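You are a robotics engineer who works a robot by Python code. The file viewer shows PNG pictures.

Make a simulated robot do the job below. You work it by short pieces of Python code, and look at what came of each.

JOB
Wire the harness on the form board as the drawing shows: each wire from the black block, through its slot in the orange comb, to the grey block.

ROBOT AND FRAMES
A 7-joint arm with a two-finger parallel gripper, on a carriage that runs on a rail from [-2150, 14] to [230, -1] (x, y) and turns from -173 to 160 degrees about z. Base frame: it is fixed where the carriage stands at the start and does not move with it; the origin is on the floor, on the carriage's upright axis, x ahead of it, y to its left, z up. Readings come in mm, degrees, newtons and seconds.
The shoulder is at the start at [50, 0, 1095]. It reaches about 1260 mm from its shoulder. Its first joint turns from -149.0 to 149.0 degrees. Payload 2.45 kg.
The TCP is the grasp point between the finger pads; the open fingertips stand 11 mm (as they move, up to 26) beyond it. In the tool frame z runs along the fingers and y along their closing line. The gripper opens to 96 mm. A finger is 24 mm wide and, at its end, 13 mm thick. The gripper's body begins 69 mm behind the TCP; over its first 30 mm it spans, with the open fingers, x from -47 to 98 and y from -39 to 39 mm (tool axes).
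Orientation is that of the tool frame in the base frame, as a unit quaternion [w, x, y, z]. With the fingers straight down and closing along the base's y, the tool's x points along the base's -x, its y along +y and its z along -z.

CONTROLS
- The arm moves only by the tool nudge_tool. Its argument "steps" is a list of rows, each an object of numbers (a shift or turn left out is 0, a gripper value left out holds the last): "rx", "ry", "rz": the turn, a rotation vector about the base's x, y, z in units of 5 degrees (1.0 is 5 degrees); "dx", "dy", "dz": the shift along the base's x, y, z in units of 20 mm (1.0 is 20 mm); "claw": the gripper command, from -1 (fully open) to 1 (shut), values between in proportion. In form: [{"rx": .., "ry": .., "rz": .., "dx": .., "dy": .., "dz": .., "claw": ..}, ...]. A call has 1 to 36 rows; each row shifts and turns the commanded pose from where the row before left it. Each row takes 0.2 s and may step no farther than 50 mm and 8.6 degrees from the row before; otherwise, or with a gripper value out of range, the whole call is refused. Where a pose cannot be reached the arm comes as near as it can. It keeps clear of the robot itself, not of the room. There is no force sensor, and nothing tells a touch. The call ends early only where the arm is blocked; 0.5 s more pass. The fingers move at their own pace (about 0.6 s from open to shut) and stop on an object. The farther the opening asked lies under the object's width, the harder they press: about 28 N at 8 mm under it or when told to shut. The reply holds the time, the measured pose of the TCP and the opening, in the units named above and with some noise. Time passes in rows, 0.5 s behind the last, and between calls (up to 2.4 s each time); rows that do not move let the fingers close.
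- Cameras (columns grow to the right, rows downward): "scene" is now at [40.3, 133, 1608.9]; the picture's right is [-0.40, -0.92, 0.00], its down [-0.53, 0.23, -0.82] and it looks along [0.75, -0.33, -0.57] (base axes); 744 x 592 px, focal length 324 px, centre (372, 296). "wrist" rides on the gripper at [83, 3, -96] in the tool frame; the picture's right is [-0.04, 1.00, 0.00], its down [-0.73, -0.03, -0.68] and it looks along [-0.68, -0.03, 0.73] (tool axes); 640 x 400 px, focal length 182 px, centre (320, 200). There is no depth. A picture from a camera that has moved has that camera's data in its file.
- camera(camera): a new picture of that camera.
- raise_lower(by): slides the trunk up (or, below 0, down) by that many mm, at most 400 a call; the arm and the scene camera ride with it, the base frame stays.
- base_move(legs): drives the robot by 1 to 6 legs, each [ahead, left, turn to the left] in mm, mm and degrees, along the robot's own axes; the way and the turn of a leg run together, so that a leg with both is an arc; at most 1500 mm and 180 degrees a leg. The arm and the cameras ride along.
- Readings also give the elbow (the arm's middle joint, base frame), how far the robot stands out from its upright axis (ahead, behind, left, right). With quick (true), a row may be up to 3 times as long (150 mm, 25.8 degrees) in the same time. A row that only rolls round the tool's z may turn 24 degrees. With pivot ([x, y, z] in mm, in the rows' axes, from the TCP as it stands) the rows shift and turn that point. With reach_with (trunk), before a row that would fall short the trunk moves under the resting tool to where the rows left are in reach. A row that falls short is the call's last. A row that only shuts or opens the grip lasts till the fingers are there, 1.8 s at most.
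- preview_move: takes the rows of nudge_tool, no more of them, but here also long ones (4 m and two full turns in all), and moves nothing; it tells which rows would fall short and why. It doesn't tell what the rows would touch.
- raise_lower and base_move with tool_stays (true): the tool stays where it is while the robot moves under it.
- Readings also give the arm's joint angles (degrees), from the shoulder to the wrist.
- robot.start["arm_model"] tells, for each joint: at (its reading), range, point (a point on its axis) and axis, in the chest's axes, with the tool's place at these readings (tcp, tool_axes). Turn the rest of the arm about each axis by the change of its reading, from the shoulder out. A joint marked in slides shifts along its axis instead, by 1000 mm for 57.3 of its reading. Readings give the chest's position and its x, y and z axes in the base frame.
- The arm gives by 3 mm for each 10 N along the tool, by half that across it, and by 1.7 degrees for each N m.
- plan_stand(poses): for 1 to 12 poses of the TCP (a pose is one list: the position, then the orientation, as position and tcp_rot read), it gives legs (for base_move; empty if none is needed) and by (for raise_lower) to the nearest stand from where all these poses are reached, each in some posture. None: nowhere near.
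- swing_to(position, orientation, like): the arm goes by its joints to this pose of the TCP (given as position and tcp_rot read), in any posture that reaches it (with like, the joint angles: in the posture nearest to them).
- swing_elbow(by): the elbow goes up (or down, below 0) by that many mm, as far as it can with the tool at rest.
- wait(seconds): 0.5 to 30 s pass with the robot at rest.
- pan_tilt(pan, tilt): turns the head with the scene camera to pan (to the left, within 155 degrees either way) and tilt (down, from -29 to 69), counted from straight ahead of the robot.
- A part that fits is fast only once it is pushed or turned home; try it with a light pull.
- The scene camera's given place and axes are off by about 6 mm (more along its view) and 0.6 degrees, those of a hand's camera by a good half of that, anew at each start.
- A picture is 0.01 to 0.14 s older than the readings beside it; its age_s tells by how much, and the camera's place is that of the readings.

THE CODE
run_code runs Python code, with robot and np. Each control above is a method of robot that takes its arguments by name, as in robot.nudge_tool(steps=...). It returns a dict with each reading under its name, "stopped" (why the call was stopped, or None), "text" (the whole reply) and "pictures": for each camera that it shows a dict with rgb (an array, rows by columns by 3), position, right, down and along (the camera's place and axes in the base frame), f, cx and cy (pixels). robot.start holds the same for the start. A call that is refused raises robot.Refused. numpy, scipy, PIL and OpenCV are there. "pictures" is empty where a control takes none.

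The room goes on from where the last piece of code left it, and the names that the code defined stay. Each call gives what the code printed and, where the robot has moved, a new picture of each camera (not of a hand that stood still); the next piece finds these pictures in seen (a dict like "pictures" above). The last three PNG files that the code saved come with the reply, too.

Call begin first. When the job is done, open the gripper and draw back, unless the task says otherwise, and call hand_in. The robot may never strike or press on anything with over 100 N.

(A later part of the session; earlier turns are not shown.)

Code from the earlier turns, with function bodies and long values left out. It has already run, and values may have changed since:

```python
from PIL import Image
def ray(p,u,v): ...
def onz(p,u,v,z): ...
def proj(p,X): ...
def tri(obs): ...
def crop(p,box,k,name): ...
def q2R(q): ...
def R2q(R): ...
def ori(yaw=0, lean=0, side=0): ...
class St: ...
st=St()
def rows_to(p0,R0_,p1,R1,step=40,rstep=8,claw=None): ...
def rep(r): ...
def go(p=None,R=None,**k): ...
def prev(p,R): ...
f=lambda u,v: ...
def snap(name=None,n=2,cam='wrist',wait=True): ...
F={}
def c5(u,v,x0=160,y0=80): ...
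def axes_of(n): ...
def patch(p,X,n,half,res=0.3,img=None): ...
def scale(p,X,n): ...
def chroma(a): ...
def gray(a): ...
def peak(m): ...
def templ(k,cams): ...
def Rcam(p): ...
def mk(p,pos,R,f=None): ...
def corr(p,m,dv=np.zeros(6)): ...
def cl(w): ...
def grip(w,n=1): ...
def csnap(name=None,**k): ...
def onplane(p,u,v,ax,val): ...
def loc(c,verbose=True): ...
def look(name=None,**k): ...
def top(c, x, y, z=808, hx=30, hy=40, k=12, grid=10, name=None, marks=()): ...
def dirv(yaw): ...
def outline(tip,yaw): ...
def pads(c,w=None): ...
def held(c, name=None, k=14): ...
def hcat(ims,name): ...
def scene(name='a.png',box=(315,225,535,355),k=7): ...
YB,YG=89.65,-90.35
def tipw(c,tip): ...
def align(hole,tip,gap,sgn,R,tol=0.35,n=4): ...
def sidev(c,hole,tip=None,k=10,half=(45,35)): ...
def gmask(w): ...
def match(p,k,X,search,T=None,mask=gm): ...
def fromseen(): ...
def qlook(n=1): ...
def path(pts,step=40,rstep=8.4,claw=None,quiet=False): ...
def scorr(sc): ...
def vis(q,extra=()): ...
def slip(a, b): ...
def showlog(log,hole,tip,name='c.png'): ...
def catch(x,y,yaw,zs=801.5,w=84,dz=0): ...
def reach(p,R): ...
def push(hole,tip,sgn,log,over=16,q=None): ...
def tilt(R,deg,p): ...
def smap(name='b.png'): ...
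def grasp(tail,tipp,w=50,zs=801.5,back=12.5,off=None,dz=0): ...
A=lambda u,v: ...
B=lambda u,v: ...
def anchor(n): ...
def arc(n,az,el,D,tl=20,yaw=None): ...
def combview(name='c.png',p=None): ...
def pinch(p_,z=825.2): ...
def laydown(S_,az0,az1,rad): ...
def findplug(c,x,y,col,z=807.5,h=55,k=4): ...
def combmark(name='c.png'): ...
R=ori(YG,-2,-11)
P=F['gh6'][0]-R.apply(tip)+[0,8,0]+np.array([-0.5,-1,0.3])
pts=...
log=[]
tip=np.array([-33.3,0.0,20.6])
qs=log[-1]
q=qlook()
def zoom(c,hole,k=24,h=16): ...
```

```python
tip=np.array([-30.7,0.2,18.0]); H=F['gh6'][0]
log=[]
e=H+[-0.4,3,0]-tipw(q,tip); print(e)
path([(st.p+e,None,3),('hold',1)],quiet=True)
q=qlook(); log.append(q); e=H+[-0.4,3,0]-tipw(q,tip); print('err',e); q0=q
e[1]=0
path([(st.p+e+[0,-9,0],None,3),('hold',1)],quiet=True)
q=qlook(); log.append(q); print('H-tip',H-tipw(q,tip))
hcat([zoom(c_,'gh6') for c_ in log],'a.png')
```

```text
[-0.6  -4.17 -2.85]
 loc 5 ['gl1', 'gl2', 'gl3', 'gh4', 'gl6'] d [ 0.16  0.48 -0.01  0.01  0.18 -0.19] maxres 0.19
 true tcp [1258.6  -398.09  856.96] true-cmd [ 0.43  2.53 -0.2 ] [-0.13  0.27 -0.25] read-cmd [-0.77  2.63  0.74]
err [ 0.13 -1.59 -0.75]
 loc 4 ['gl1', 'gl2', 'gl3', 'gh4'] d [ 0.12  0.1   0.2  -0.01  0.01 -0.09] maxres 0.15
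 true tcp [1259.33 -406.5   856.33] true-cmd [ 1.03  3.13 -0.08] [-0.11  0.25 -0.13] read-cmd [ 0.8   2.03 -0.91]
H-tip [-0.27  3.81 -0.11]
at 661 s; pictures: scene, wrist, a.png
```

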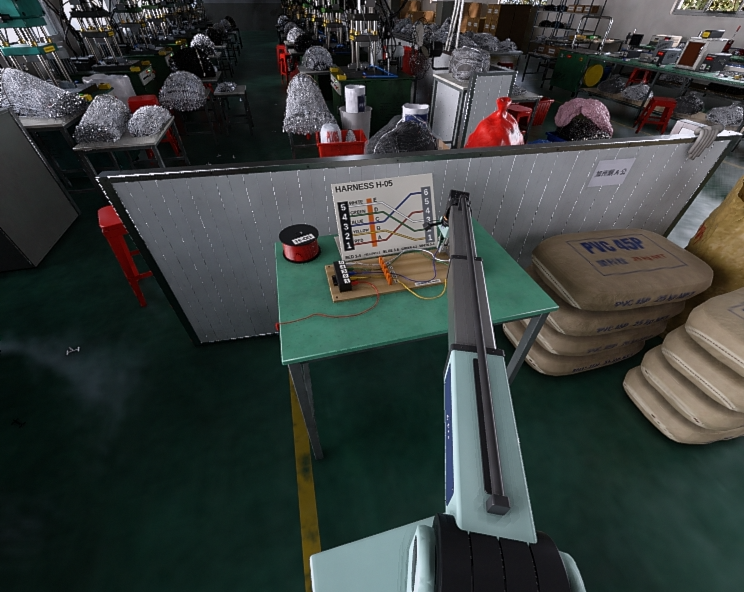

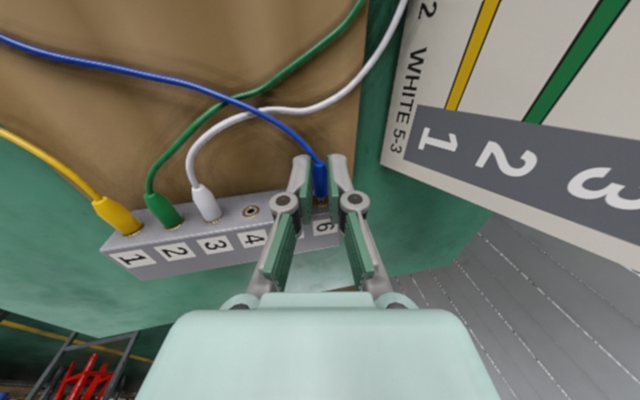

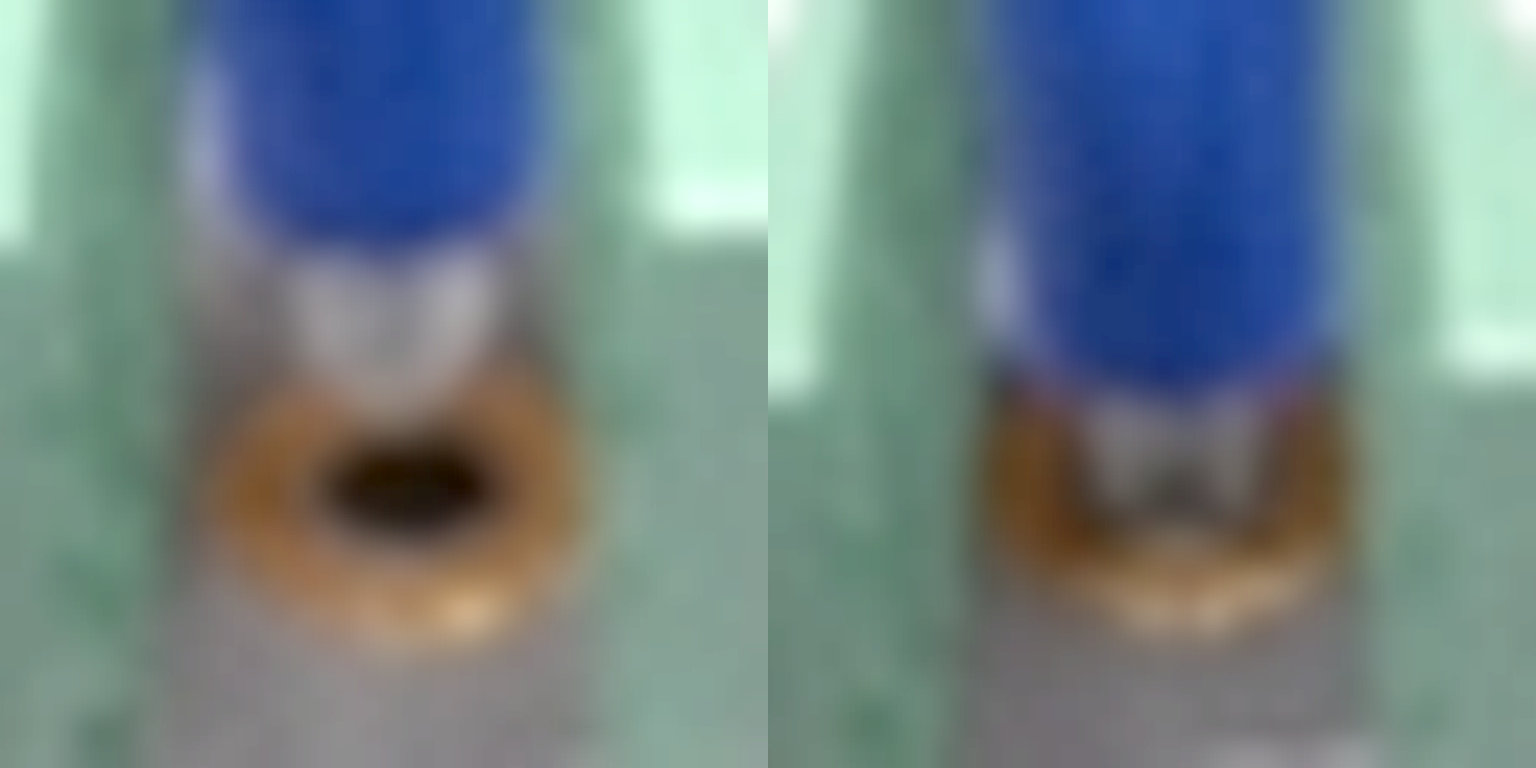

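```python
for dy in (8,3.5,2.5):
    path([(st.p+[-0.2,-dy,0],None,3),('hold',1)],quiet=True)
    q=qlook(); log.append(q); dd=H-tipw(q,tip); print('H-tip',dd,'slip',slip(q0,q))
    if dd[1]>10.6 or (q['pt']-q['cmd'])[1]>10: break
hcat([zoom(c_,'gh6',k=18) for c_ in log[-3:]],'a.png')
```

```text
loc 5 ['gl1', 'gl2', 'gl3', 'gh4', 'gl4'] d [ 0.37  0.53  0.99 -0.02  0.09 -0.15] maxres 0.22
 true tcp [1258.96 -410.32  856.23] true-cmd [ 0.86  7.3  -0.18] [ 0.31  0.35 -0.03] read-cmd [ 0.2   7.63 -0.01]
H-tip [0.08 7.49 0.22] slip (np.float64(-0.10625), 0.9925599694252014)
 loc 5 ['gl1', 'gl2', 'gl3', 'gh4', 'gl4'] d [-0.3   0.01  0.94 -0.04  0.13 -0.19] maxres 0.22
 true tcp [1258.94 -414.05  856.21] true-cmd [ 1.04  7.07 -0.21] [0.23 0.26 0.03] read-cmd [-0.    4.93 -0.81]
H-tip [ 0.04 11.24  0.2 ] slip (np.float64(-0.10625), 0.9830443263053894)
at 663 s; pictures: scene, wrist, a.png
```

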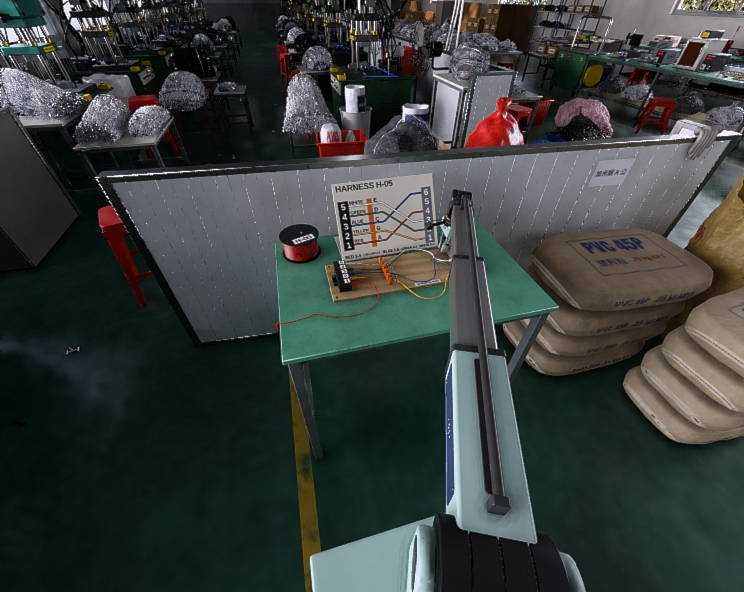

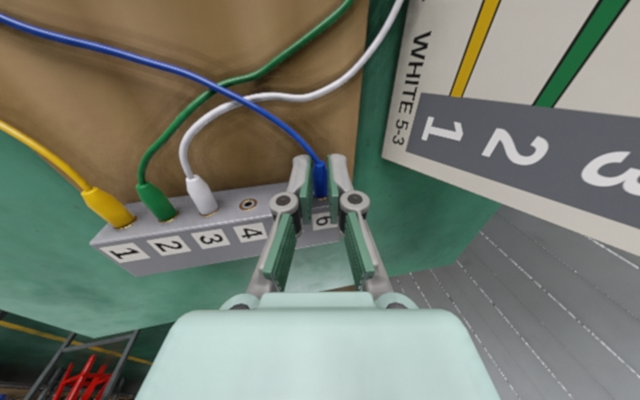

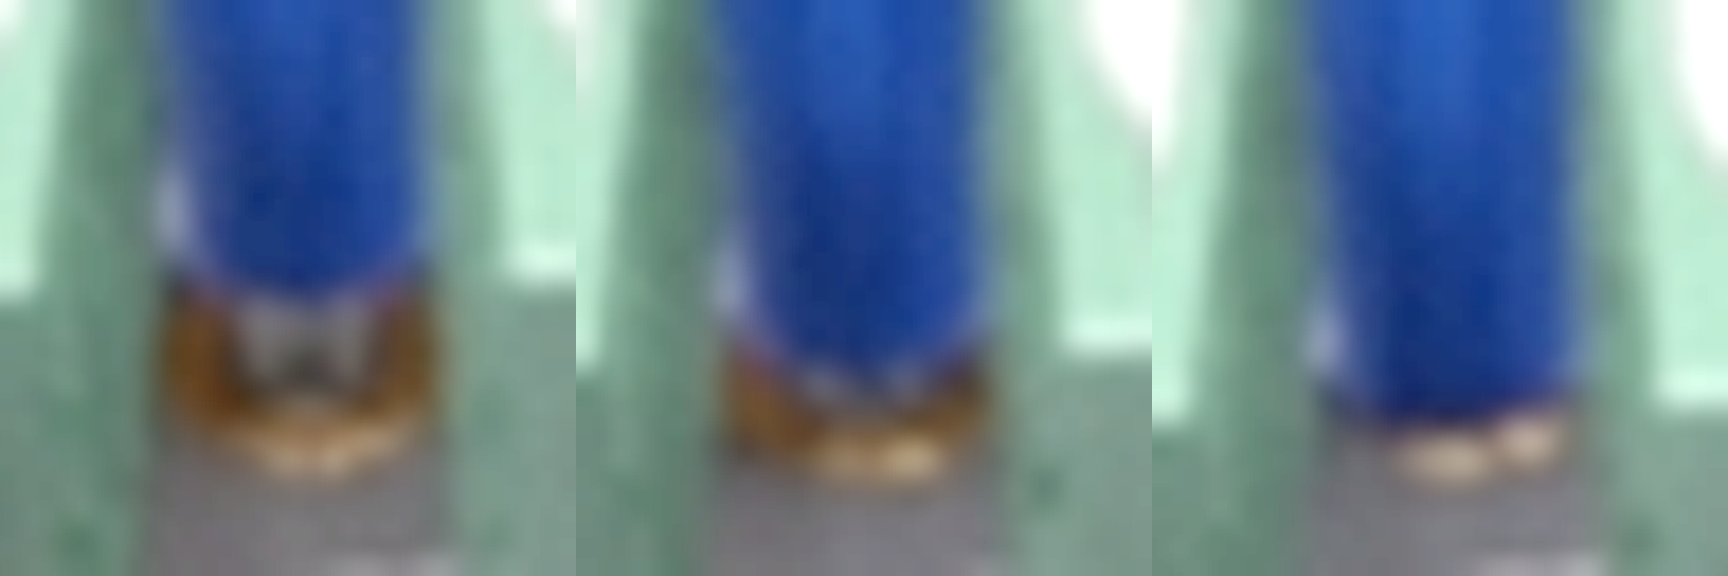

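```python
path([(st.p+[0,-2.5,0],None,3),('hold',1)],quiet=True)
q=qlook(); log.append(q); dd=H-tipw(q,tip); print('H-tip',dd,'slip',slip(q0,q))
ph=np.array([st.p[0],q['pt'][1]-1.0,st.p[2]])
path([(ph,None,4),(ph+[0,3.5,0],None,4),('hold',1)],quiet=True)
q=qlook(); log.append(q); dd=H-tipw(q,tip); print('under pull H-tip',dd,'slip',slip(q0,q))
hcat([zoom(c_,'gh6',k=18) for c_ in log[-3:]],'a.png')
```

```text
loc 5 ['gl1', 'gl2', 'gl3', 'gh4', 'gl4'] d [-0.24  0.01  0.98 -0.04  0.12 -0.2 ] maxres 0.25
 true tcp [1258.98 -414.06  856.26] true-cmd [ 1.08  9.57 -0.15] [0.29 0.27 0.02] read-cmd [-0.    7.43 -0.81]
H-tip [ 0.01 11.23  0.17] slip (np.float64(-0.10625), 0.9845472574234009)
 loc 5 ['gl1', 'gl2', 'gl3', 'gh4', 'gl4'] d [-0.12 -0.4   1.16 -0.06  0.1  -0.13] maxres 0.21
 true tcp [1258.96 -414.    855.82] true-cmd [ 1.06 -2.44 -0.59] [-0.4   0.12 -0.18] read-cmd [-0.1  -4.34 -1.11]
under pull H-tip [ 0.08 11.4   0.24] slip (np.float64(-0.2125), 0.9819786548614502)
at 665 s; pictures: scene, wrist, a.png
```

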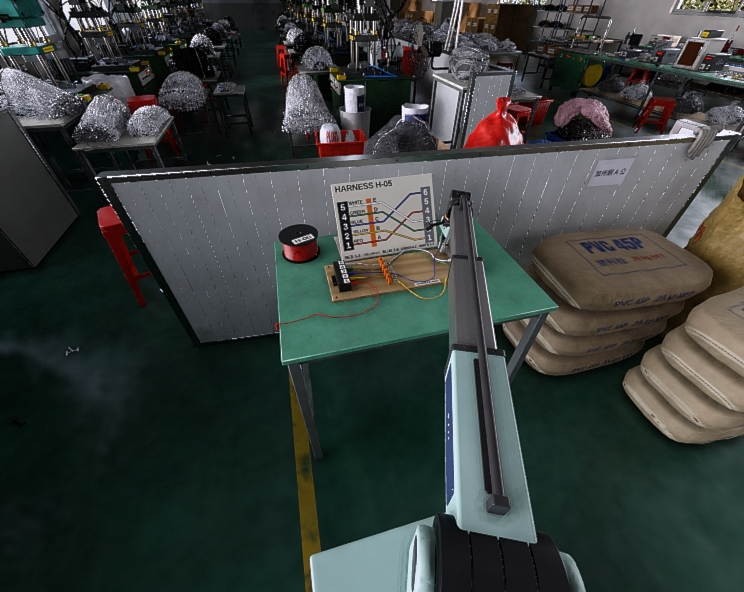

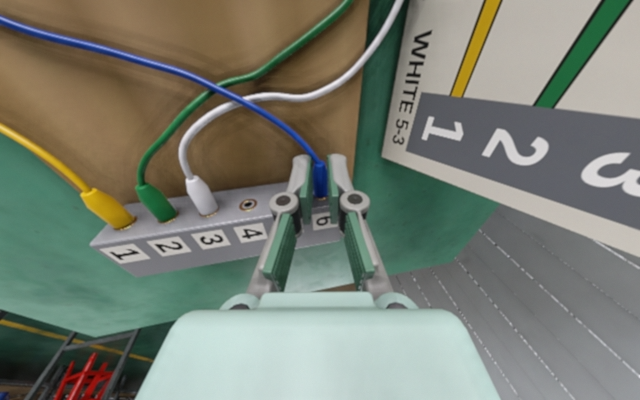

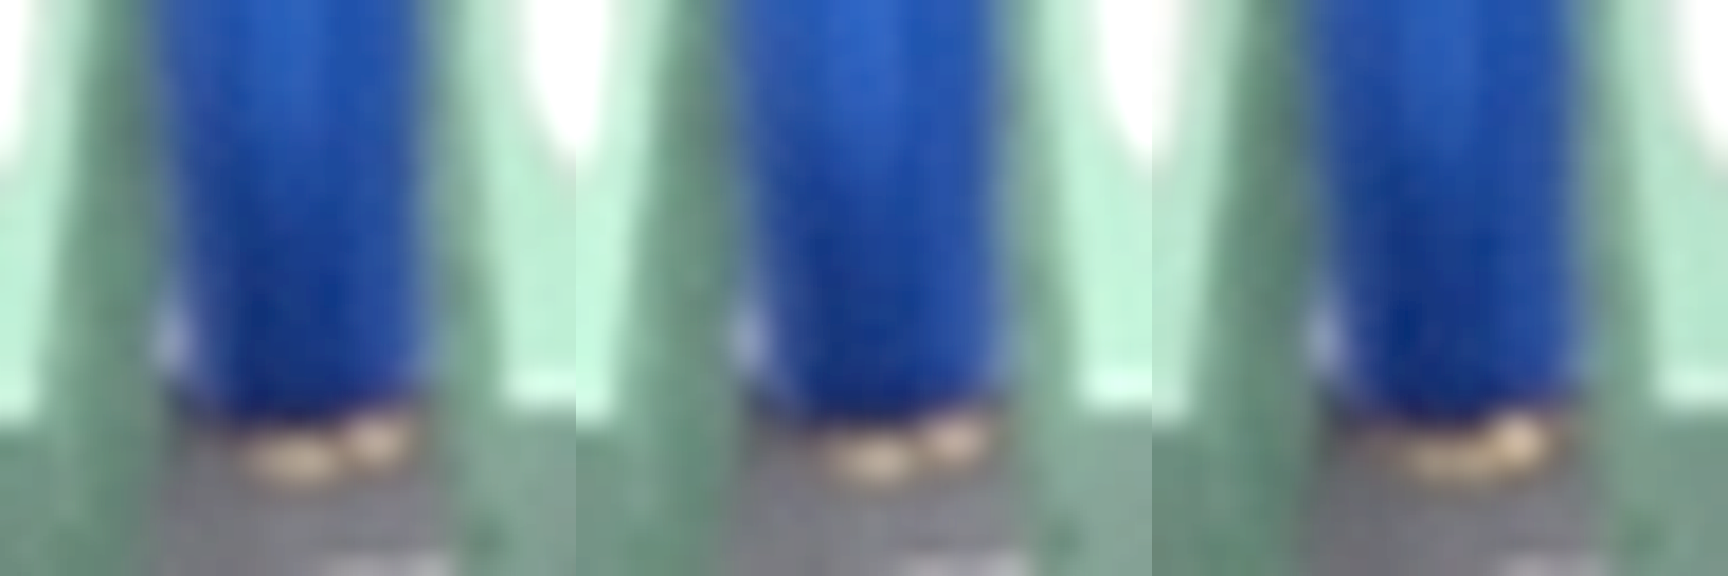

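```python
up=-st.R.apply([0,0,1])
path([(ph,None,4),('w',19),(ph+up*30,None,15),(ph+up*60+[-15,10,0],None,30),('set',40),([1190,-400,925],ori(YG,0),30),('hold',2)])
qy=qlook(); crop(qy,(180,30,460,210),5,'c.png')
path([('set',24),([1080,-200,950],ori(-90,0),48),([1040,100,930],ori(-88,0),48),([1040,215,880],ori(-86,0),40),('hold',1)])
q=qlook(); top(q,1040,220,803.5,hx=60,hy=90,k=7,name='a.png',marks=pads(q))
```

```text
t 667.4 pos [1188.6, -398.0, 924.2] err [-1.4  2.  -0.8] rerr [-0.16  0.   -0.22] grip 40.0 stop None
 loc 4 ['gl3', 'gl4', 'gl6', 'H2'] d [-0.26  0.37 -0.84  0.03 -0.01 -0.03] maxres 0.04
 true tcp [1189.01 -398.65  923.99] true-cmd [-0.99  1.35 -1.01] [-0.28 -0.08 -0.29] read-cmd [-1.4  2.  -0.8]
t 671.0 pos [1040.2, 213.6, 878.0] err [ 0.2 -1.4 -2. ] rerr [-0.24 -0.09  0.13] grip 24.1 stop None
 loc: no features
 true tcp [1039.65  215.46  878.77] true-cmd [-0.35  0.46 -1.23] [-0.3  -0.08 -0.02] read-cmd [ 0.2 -1.4 -2. ]
top: x=1100-v/7, y=310-u/7
at 671 s; pictures: scene, wrist, c.png, a.png
```

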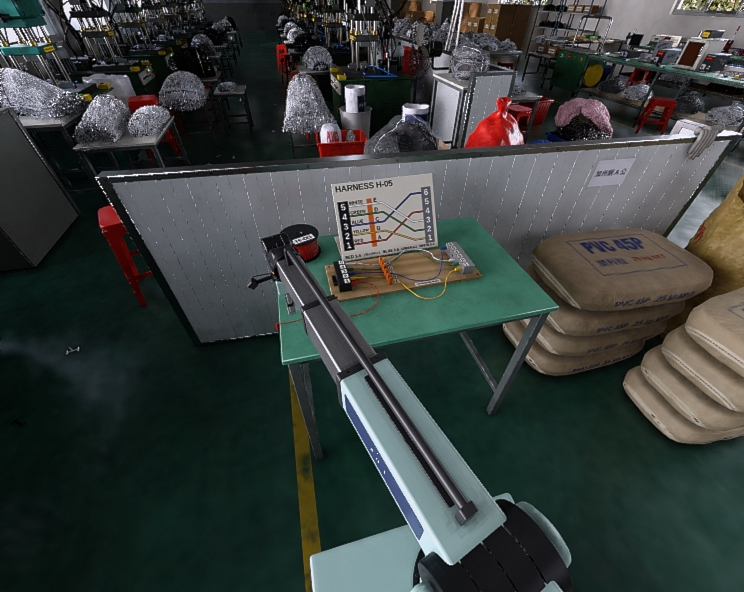

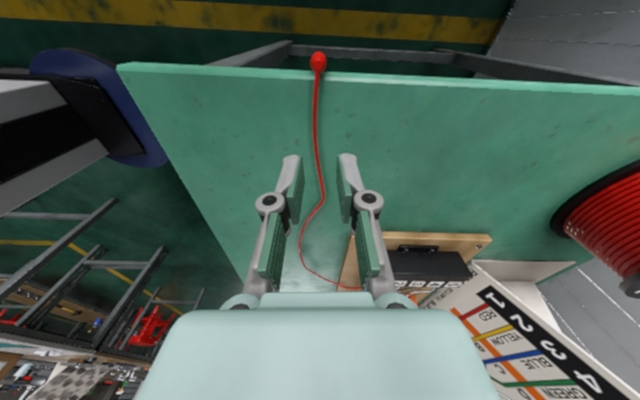

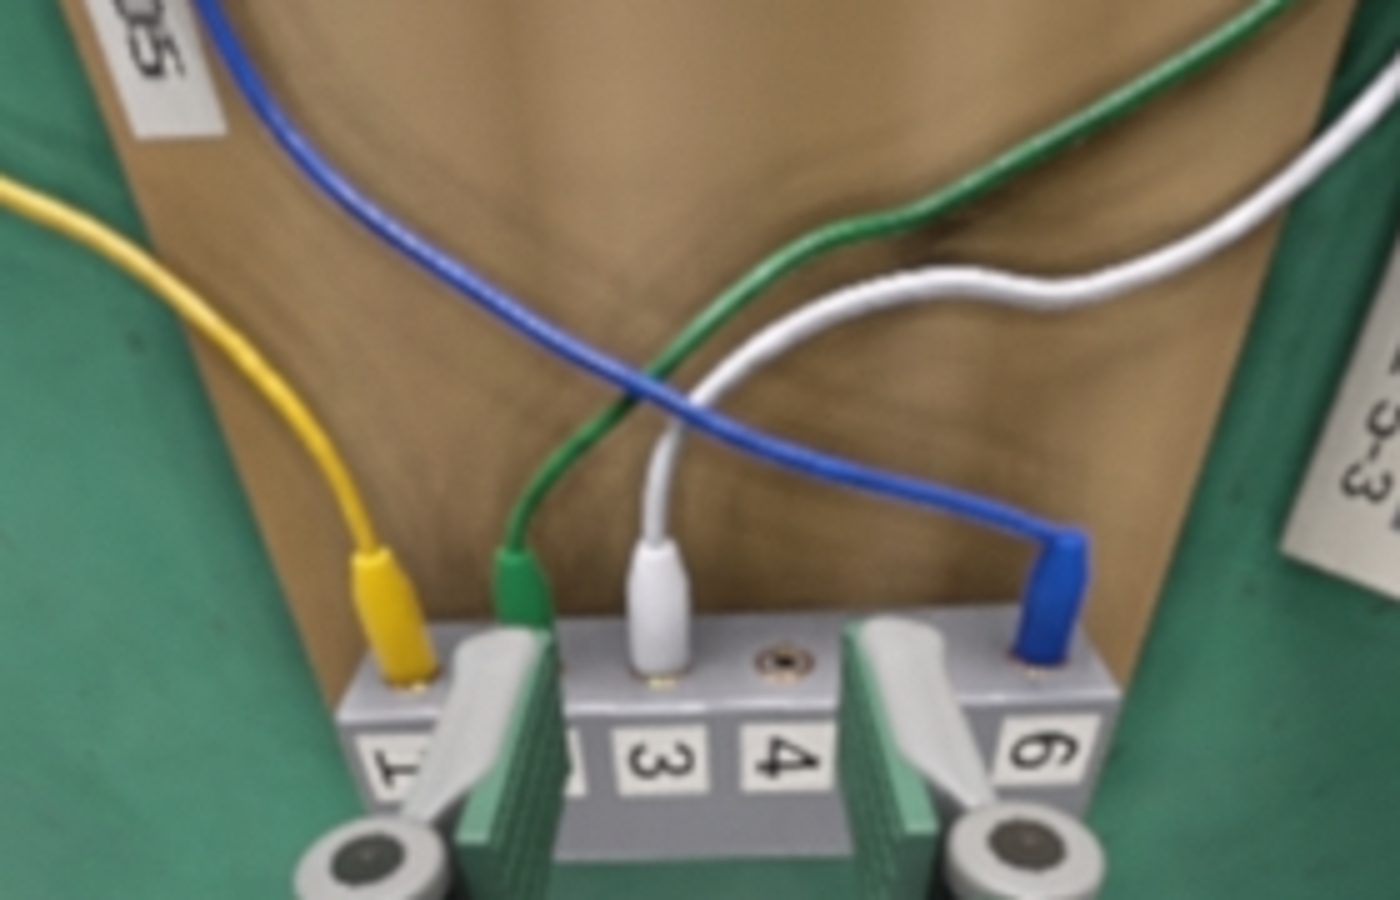

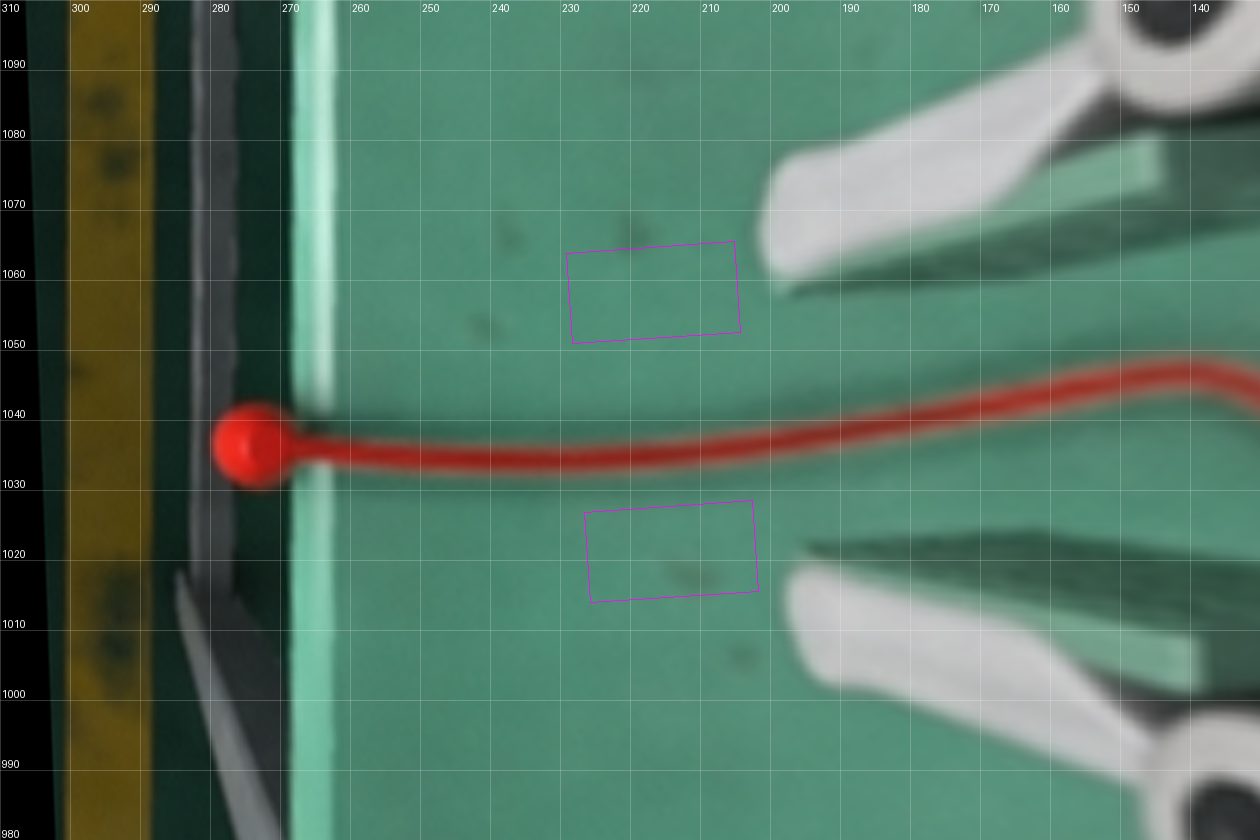

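```python
p_=np.array([1034.8,222,826.0])
path([(p_+[0,0,18],ori(-87,0),20),(p_+[0,0,7],None,9),(p_,None,4),('hold',1),('w',0),('hold',1)])
print(st.r['position'],st.r['grip_width'])
assert st.r['grip_width']>0.6
path([(p_+[0,1,20],None,10),(p_+[-2,0,55],None,15),(p_+[-8,-8,90],None,18),('hold',1)])
q=qlook(); crop(q,(220,0,460,300),4,'a.png')
```

```text
t 673.3 pos [1034.8, 222.7, 825.6] err [ 0.   0.7 -0.4] rerr [-0.08 -0.08  0.08] grip 2.8 stop None
[1034.8, 222.7, 825.6] 2.8
t 675.6 pos [1027.8, 213.5, 914.4] err [ 1.  -0.5 -1.6] rerr [-0.08 -0.08  0.08] grip 2.8 stop None
 loc: no features
 true tcp [1027.45  215.16  914.38] true-cmd [ 0.65  1.16 -1.62] [-0.17 -0.13 -0.12] read-cmd [ 1.  -0.5 -1.6]
at 677 s; pictures: scene, wrist, a.png
```

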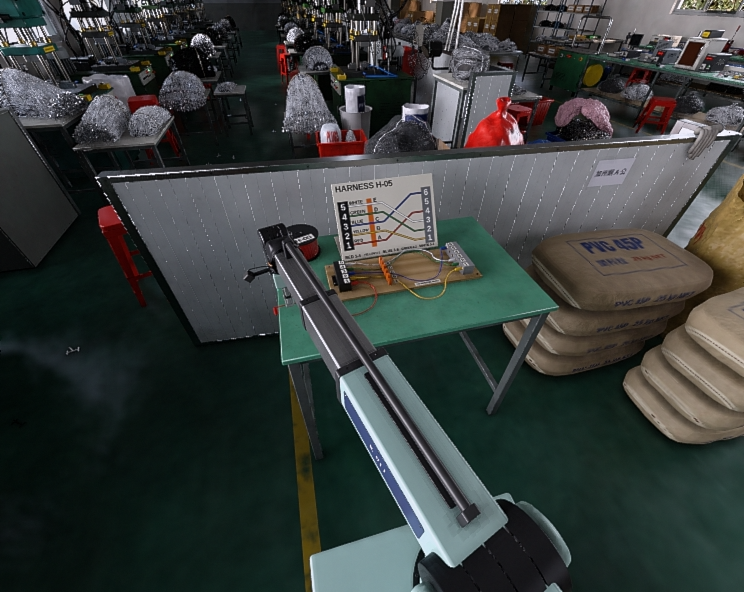

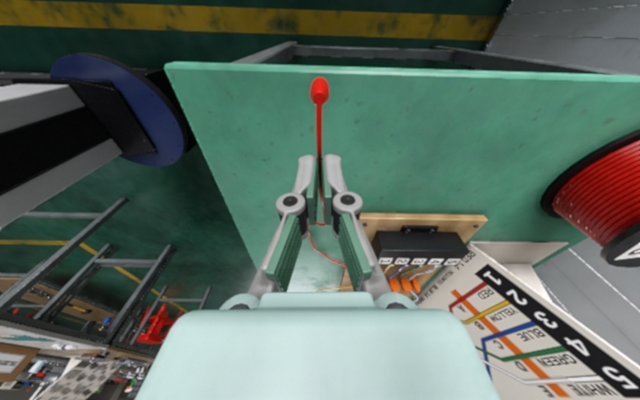

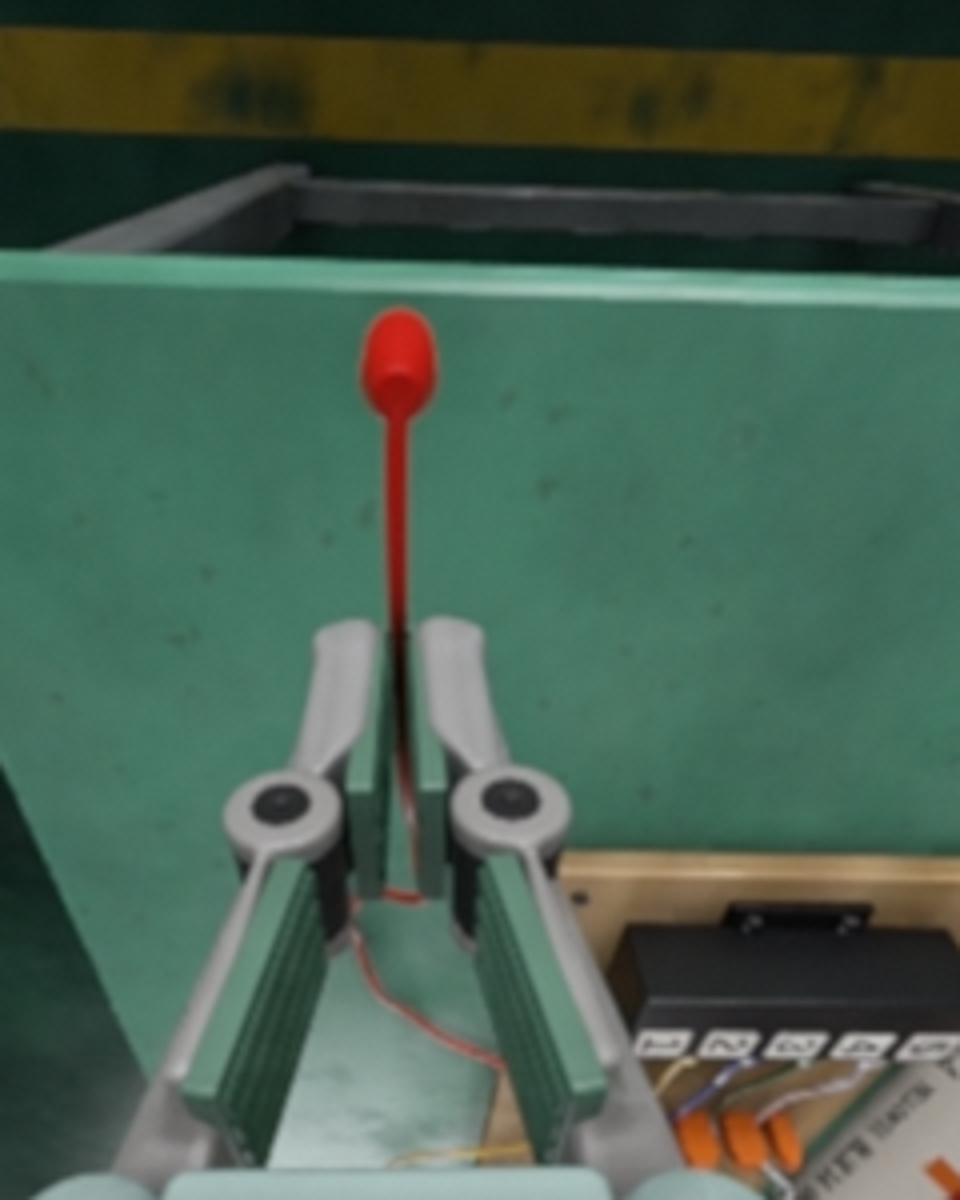

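```python
A=anchor(1).copy(); A[2]=0
way=[(135,310,945,-60),(160,345,970,-30),(185,368,990,0),(210,385,1005,27),(232,398,1010,51),(250,406,1000,70)]
pts=[(A+dirv(az)*r_+[0,0,z_],ori(yw,0),32) for az,r_,z_,yw in way]
for p_,R_,_ in pts: print(p_.round(0),reach(p_,R_))
path(pts+[(A+dirv(250)*422+[0,0,925],None,20),('hold',2)])
```

```text
[920. 188. 945.] (np.float64(675.9), np.float64(95.6))
[815.  87. 970.] (np.float64(555.2), np.float64(99.5))
[773. -63. 990.] (np.float64(514.2), np.float64(102.5))
[ 806. -224. 1005.] (np.float64(589.8), np.float64(102.4))
[ 894. -345. 1010.] (np.float64(720.7), np.float64(100.5))
[1000. -413. 1000.] (np.float64(843.3), np.float64(98.3))
t 685.0 pos [993.6, -426.5, 923.8] err [-1.33  1.17 -1.2 ] rerr [ 0.04 -0.25  0.05] grip 2.6 stop None
at 685 s; pictures: scene, wrist
```

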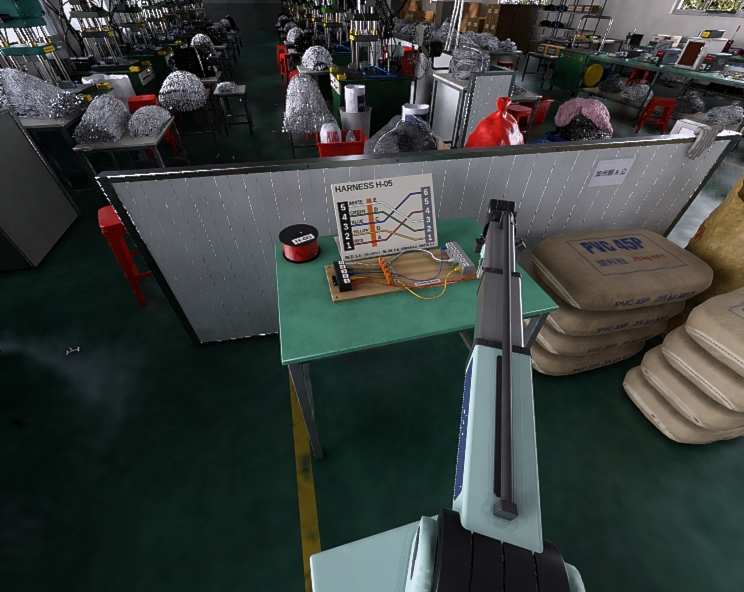

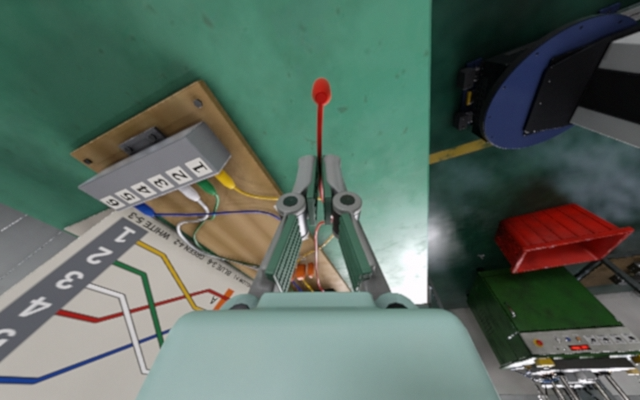

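```python
d_=dirv(250)
path([(A+d_*428+[0,0,890],None,14),(A+d_*429+[0,0,874],None,10),(A+d_*412+[0,0,860],None,10),(A+d_*396+[0,0,832],None,10),('hold',1)])
q=qlook(); crop(q,(200,0,440,200),5,'c.png')
path([('w',20),(st.p+[0,0,25],None,25),(st.p+d_*50+[0,0,48],None,30),('set',60),('roll',-180),('hold',1)])
print(st.R.as_euler('zyx',degrees=True), (st.R*ori(-110,0).inv()).magnitude())
qa=qlook(); oa,_,_=findplug(qa,985,-460,'r'); print(oa)
robot.wait(seconds=0.6)
q=qlook(); o,a,m=findplug(q,985,-460,'r'); print(o)
hcat([top(qa,985,-460,807.5,hx=60,hy=60,k=7.5),top(q,985,-460,807.5,hx=60,hy=60,k=7.5)],'a.png')
```

```text
t 687.9 pos [1002.6, -401.1, 829.9] err [-1.22  2.14 -2.1 ] rerr [ 0.04 -0.25  0.05] grip 2.6 stop None
 loc 3 ['gl2', 'gl3', 'gl4'] d [-0.92  0.18 -0.61 -0.   -0.02 -0.16] maxres 0.30
 true tcp [1003.06 -401.13  831.06] true-cmd [-0.76  2.12 -0.94] [ 0.13 -0.11 -0.16] read-cmd [-1.22  2.14 -2.1 ]
t 692.8 pos [986.0, -448.7, 878.0] err [-0.72  1.53 -2.  ] rerr [ 0.12  0.23 -0.11] grip 59.8 stop None
[-70.   0. 180.] 4.440892098500627e-16
 loc: no features
 true tcp [ 985.9  -448.71  878.36] true-cmd [-0.83  1.52 -1.64] [0.04 0.15 0.03] read-cmd [-0.72  1.53 -2.  ]
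(array([ 976.16, -475.72]), array([0.63, 0.78]), array([3.21, 8.4 ]))
 loc: no features
 true tcp [ 985.85 -448.63  878.37] true-cmd [-0.87  1.59 -1.63] [0.04 0.15 0.07] read-cmd [-0.72  1.53 -2.  ]
(array([ 975.24, -476.1 ]), array([0.61, 0.79]), array([3.2 , 8.36]))
top: x=1045-v/7.5, y=-400-u/7.5
top: x=1045-v/7.5, y=-400-u/7.5
at 696 s; pictures: scene, wrist, c.png, a.png
```

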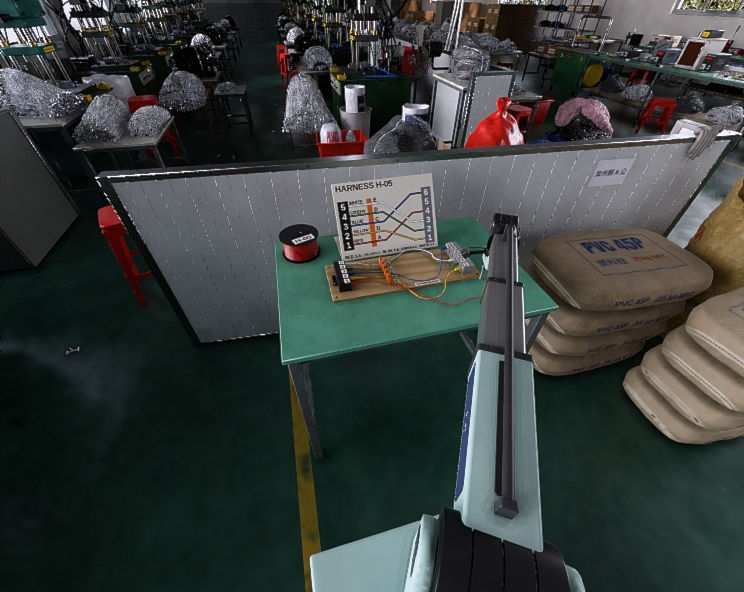

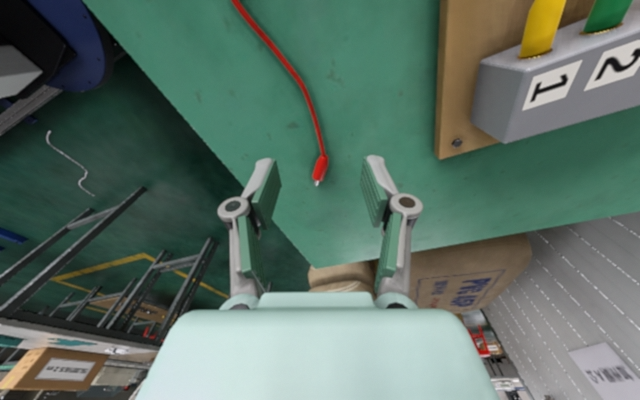

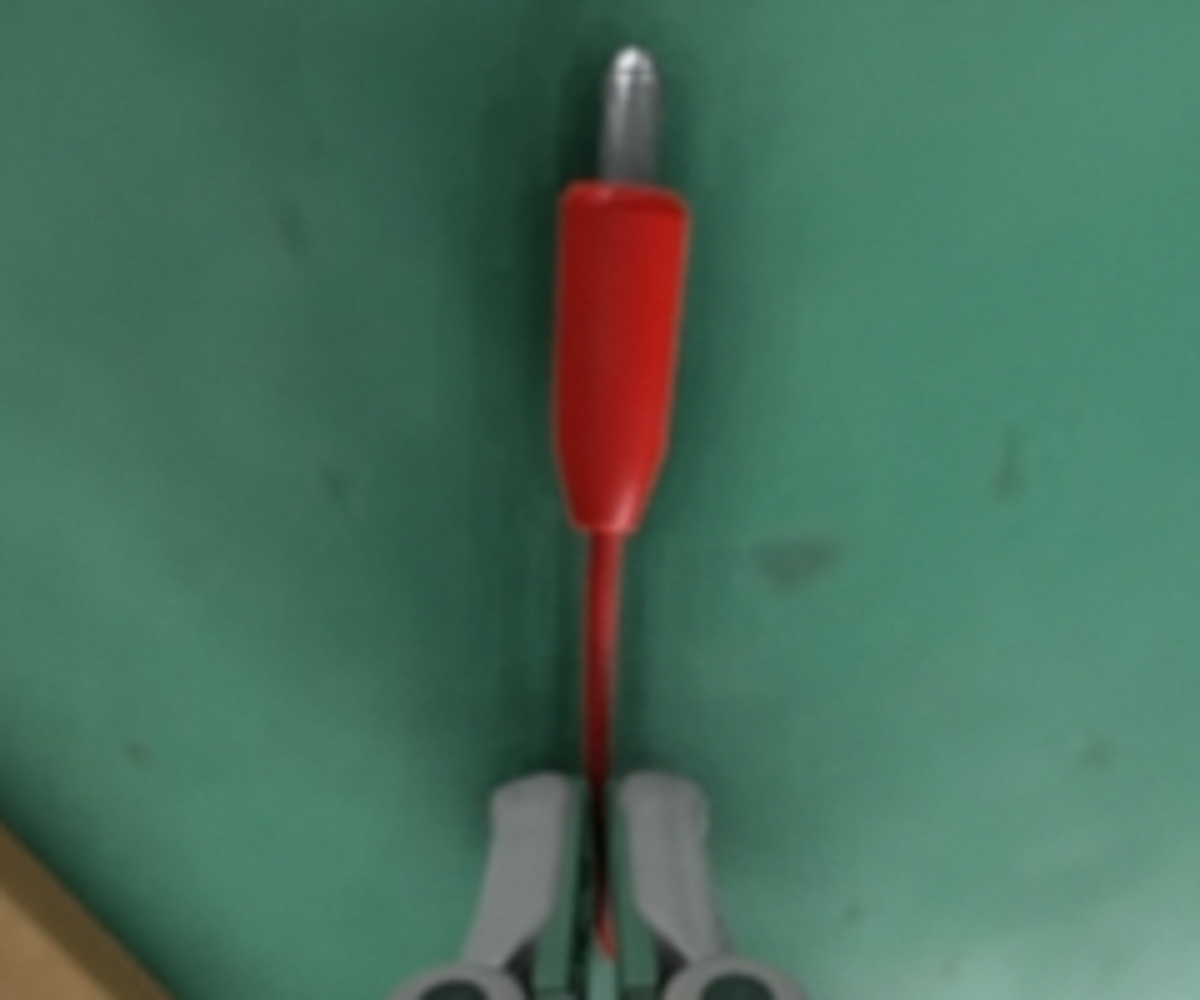

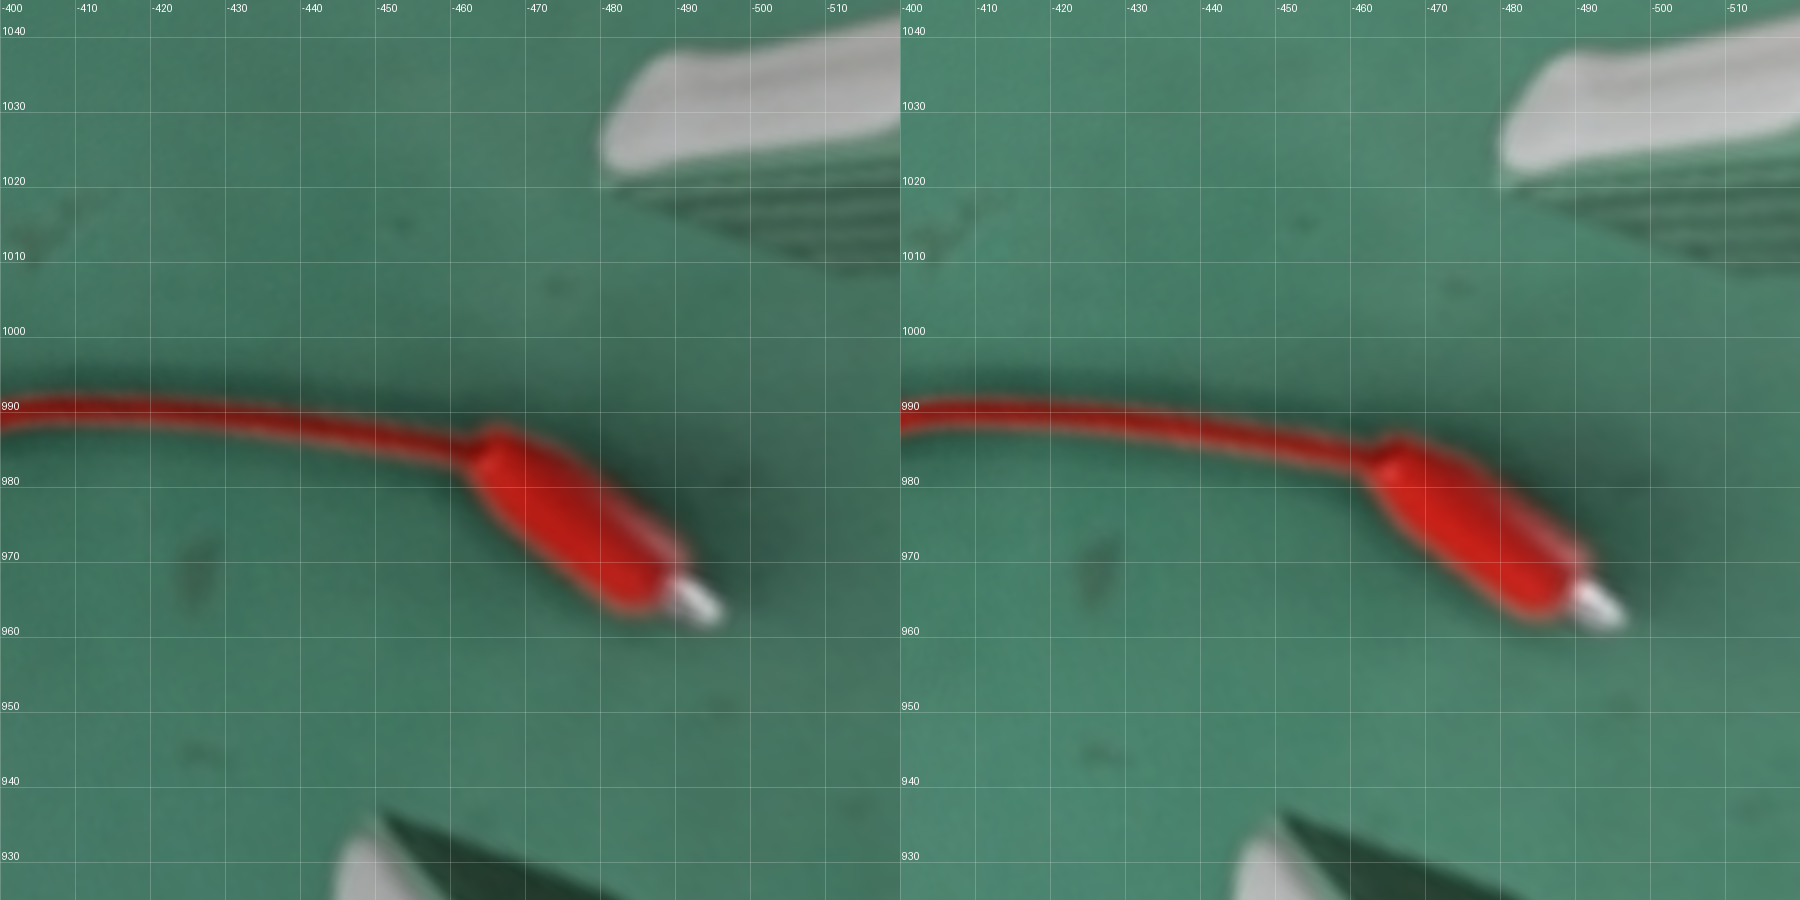

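```python
c_old=o[0].copy()
q=qlook(); o,a,m=findplug(q,980,-470,'r'); print(o)
dc=o[0]-c_old; assert np.linalg.norm(dc)<8
tail=np.array([983.5,-464.5])+dc; 
grasp(tail,tail+np.array([-22,-32.5]),w=30,back=12,off=[-0.8,1.5,-0.8])
print(st.r['position'])
path([(st.p+[3,4,22],None,12),('hold',1)])
q=qlook(); vis(q)
```

```text
loc: no features
 true tcp [ 985.96 -448.64  878.37] true-cmd [-0.76  1.59 -1.63] [0.04 0.15 0.08] read-cmd [-0.72  1.53 -2.  ]
(array([ 975.2 , -476.64]), array([0.59, 0.8 ]), array([3.22, 8.43]))
len 39.24601890638081 yaw -124.09497795476554 at [ 976.74 -474.97] off [-0.8  1.5 -0.8]
t 701.9 pos [977.0, -475.8, 827.5] err [-0.54  0.67 -2.5 ] rerr [0.15 0.21 0.04] grip 11.7 stop None
[977.0, -475.8, 827.5]
t 702.8 pos [979.9, -470.8, 850.1] err [-0.64  1.67 -1.9 ] rerr [0.15 0.21 0.04] grip 11.7 stop None
 loc: no features
 true tcp [ 979.11 -470.23  851.28] true-cmd [-1.43  2.25 -0.72] [ 0.01  0.19 -0.03] read-cmd [-0.64  1.67 -1.9 ]
at 703 s; pictures: scene, wrist, a.png
```

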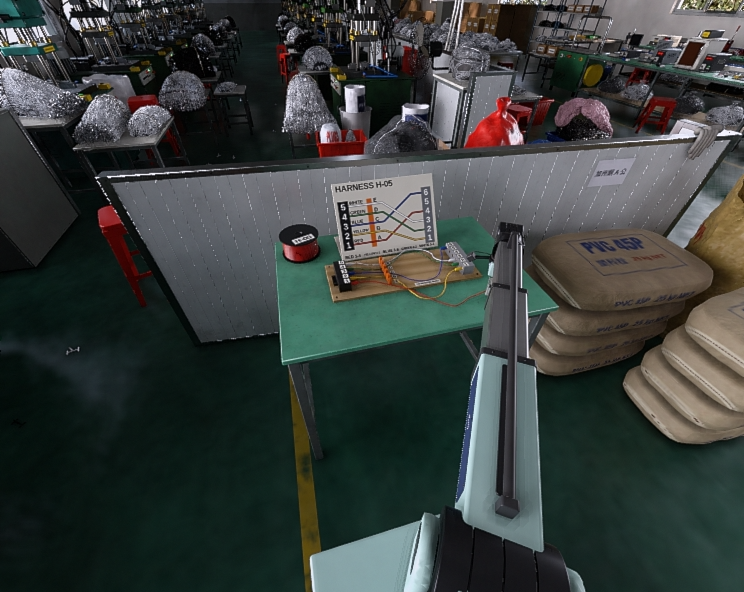

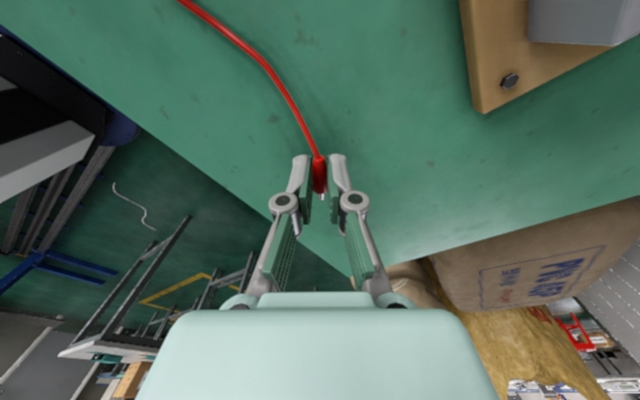

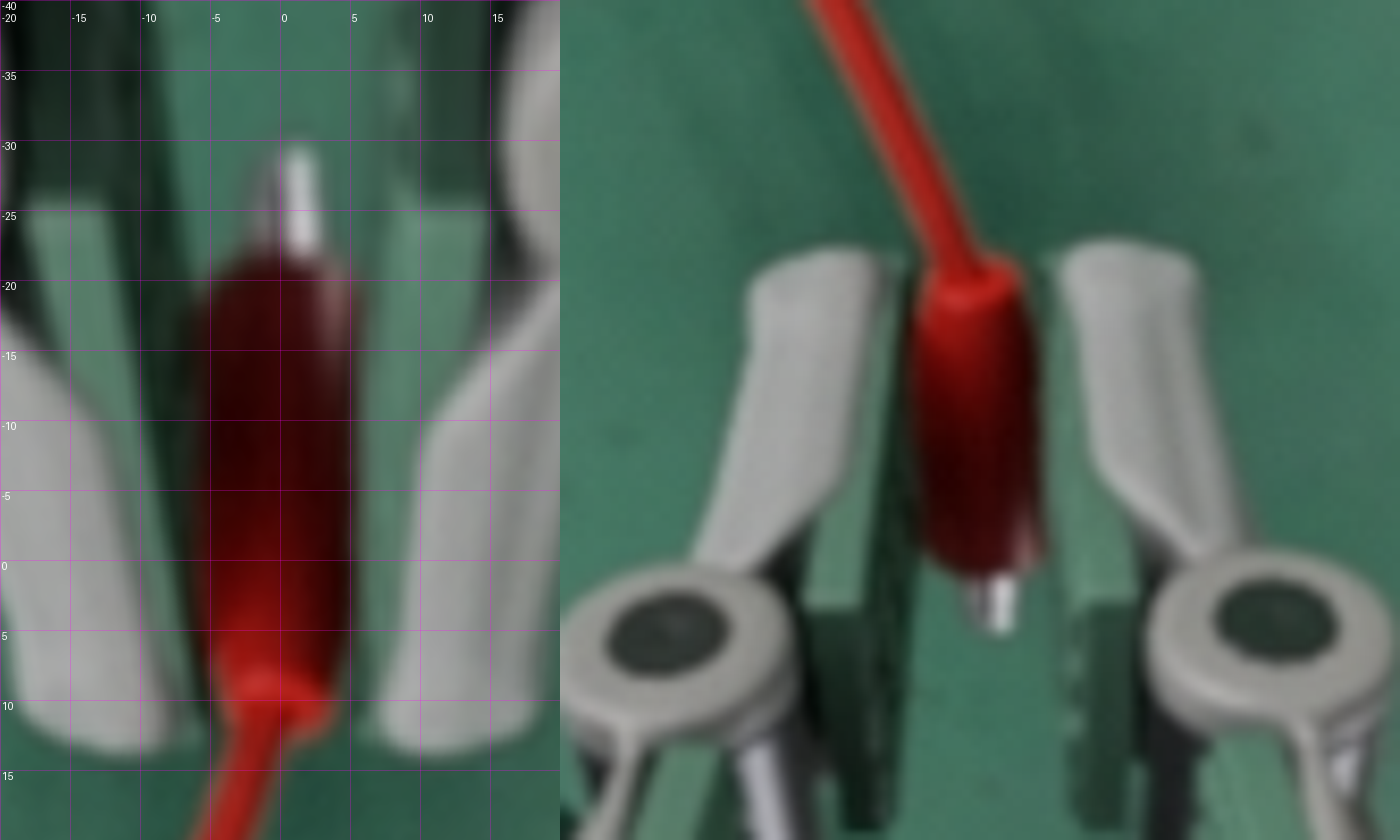

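```python
crop(seen['scene'],(335,240,495,320),11,'c.png')
```

```text
at 703 s; pictures: c.png
```

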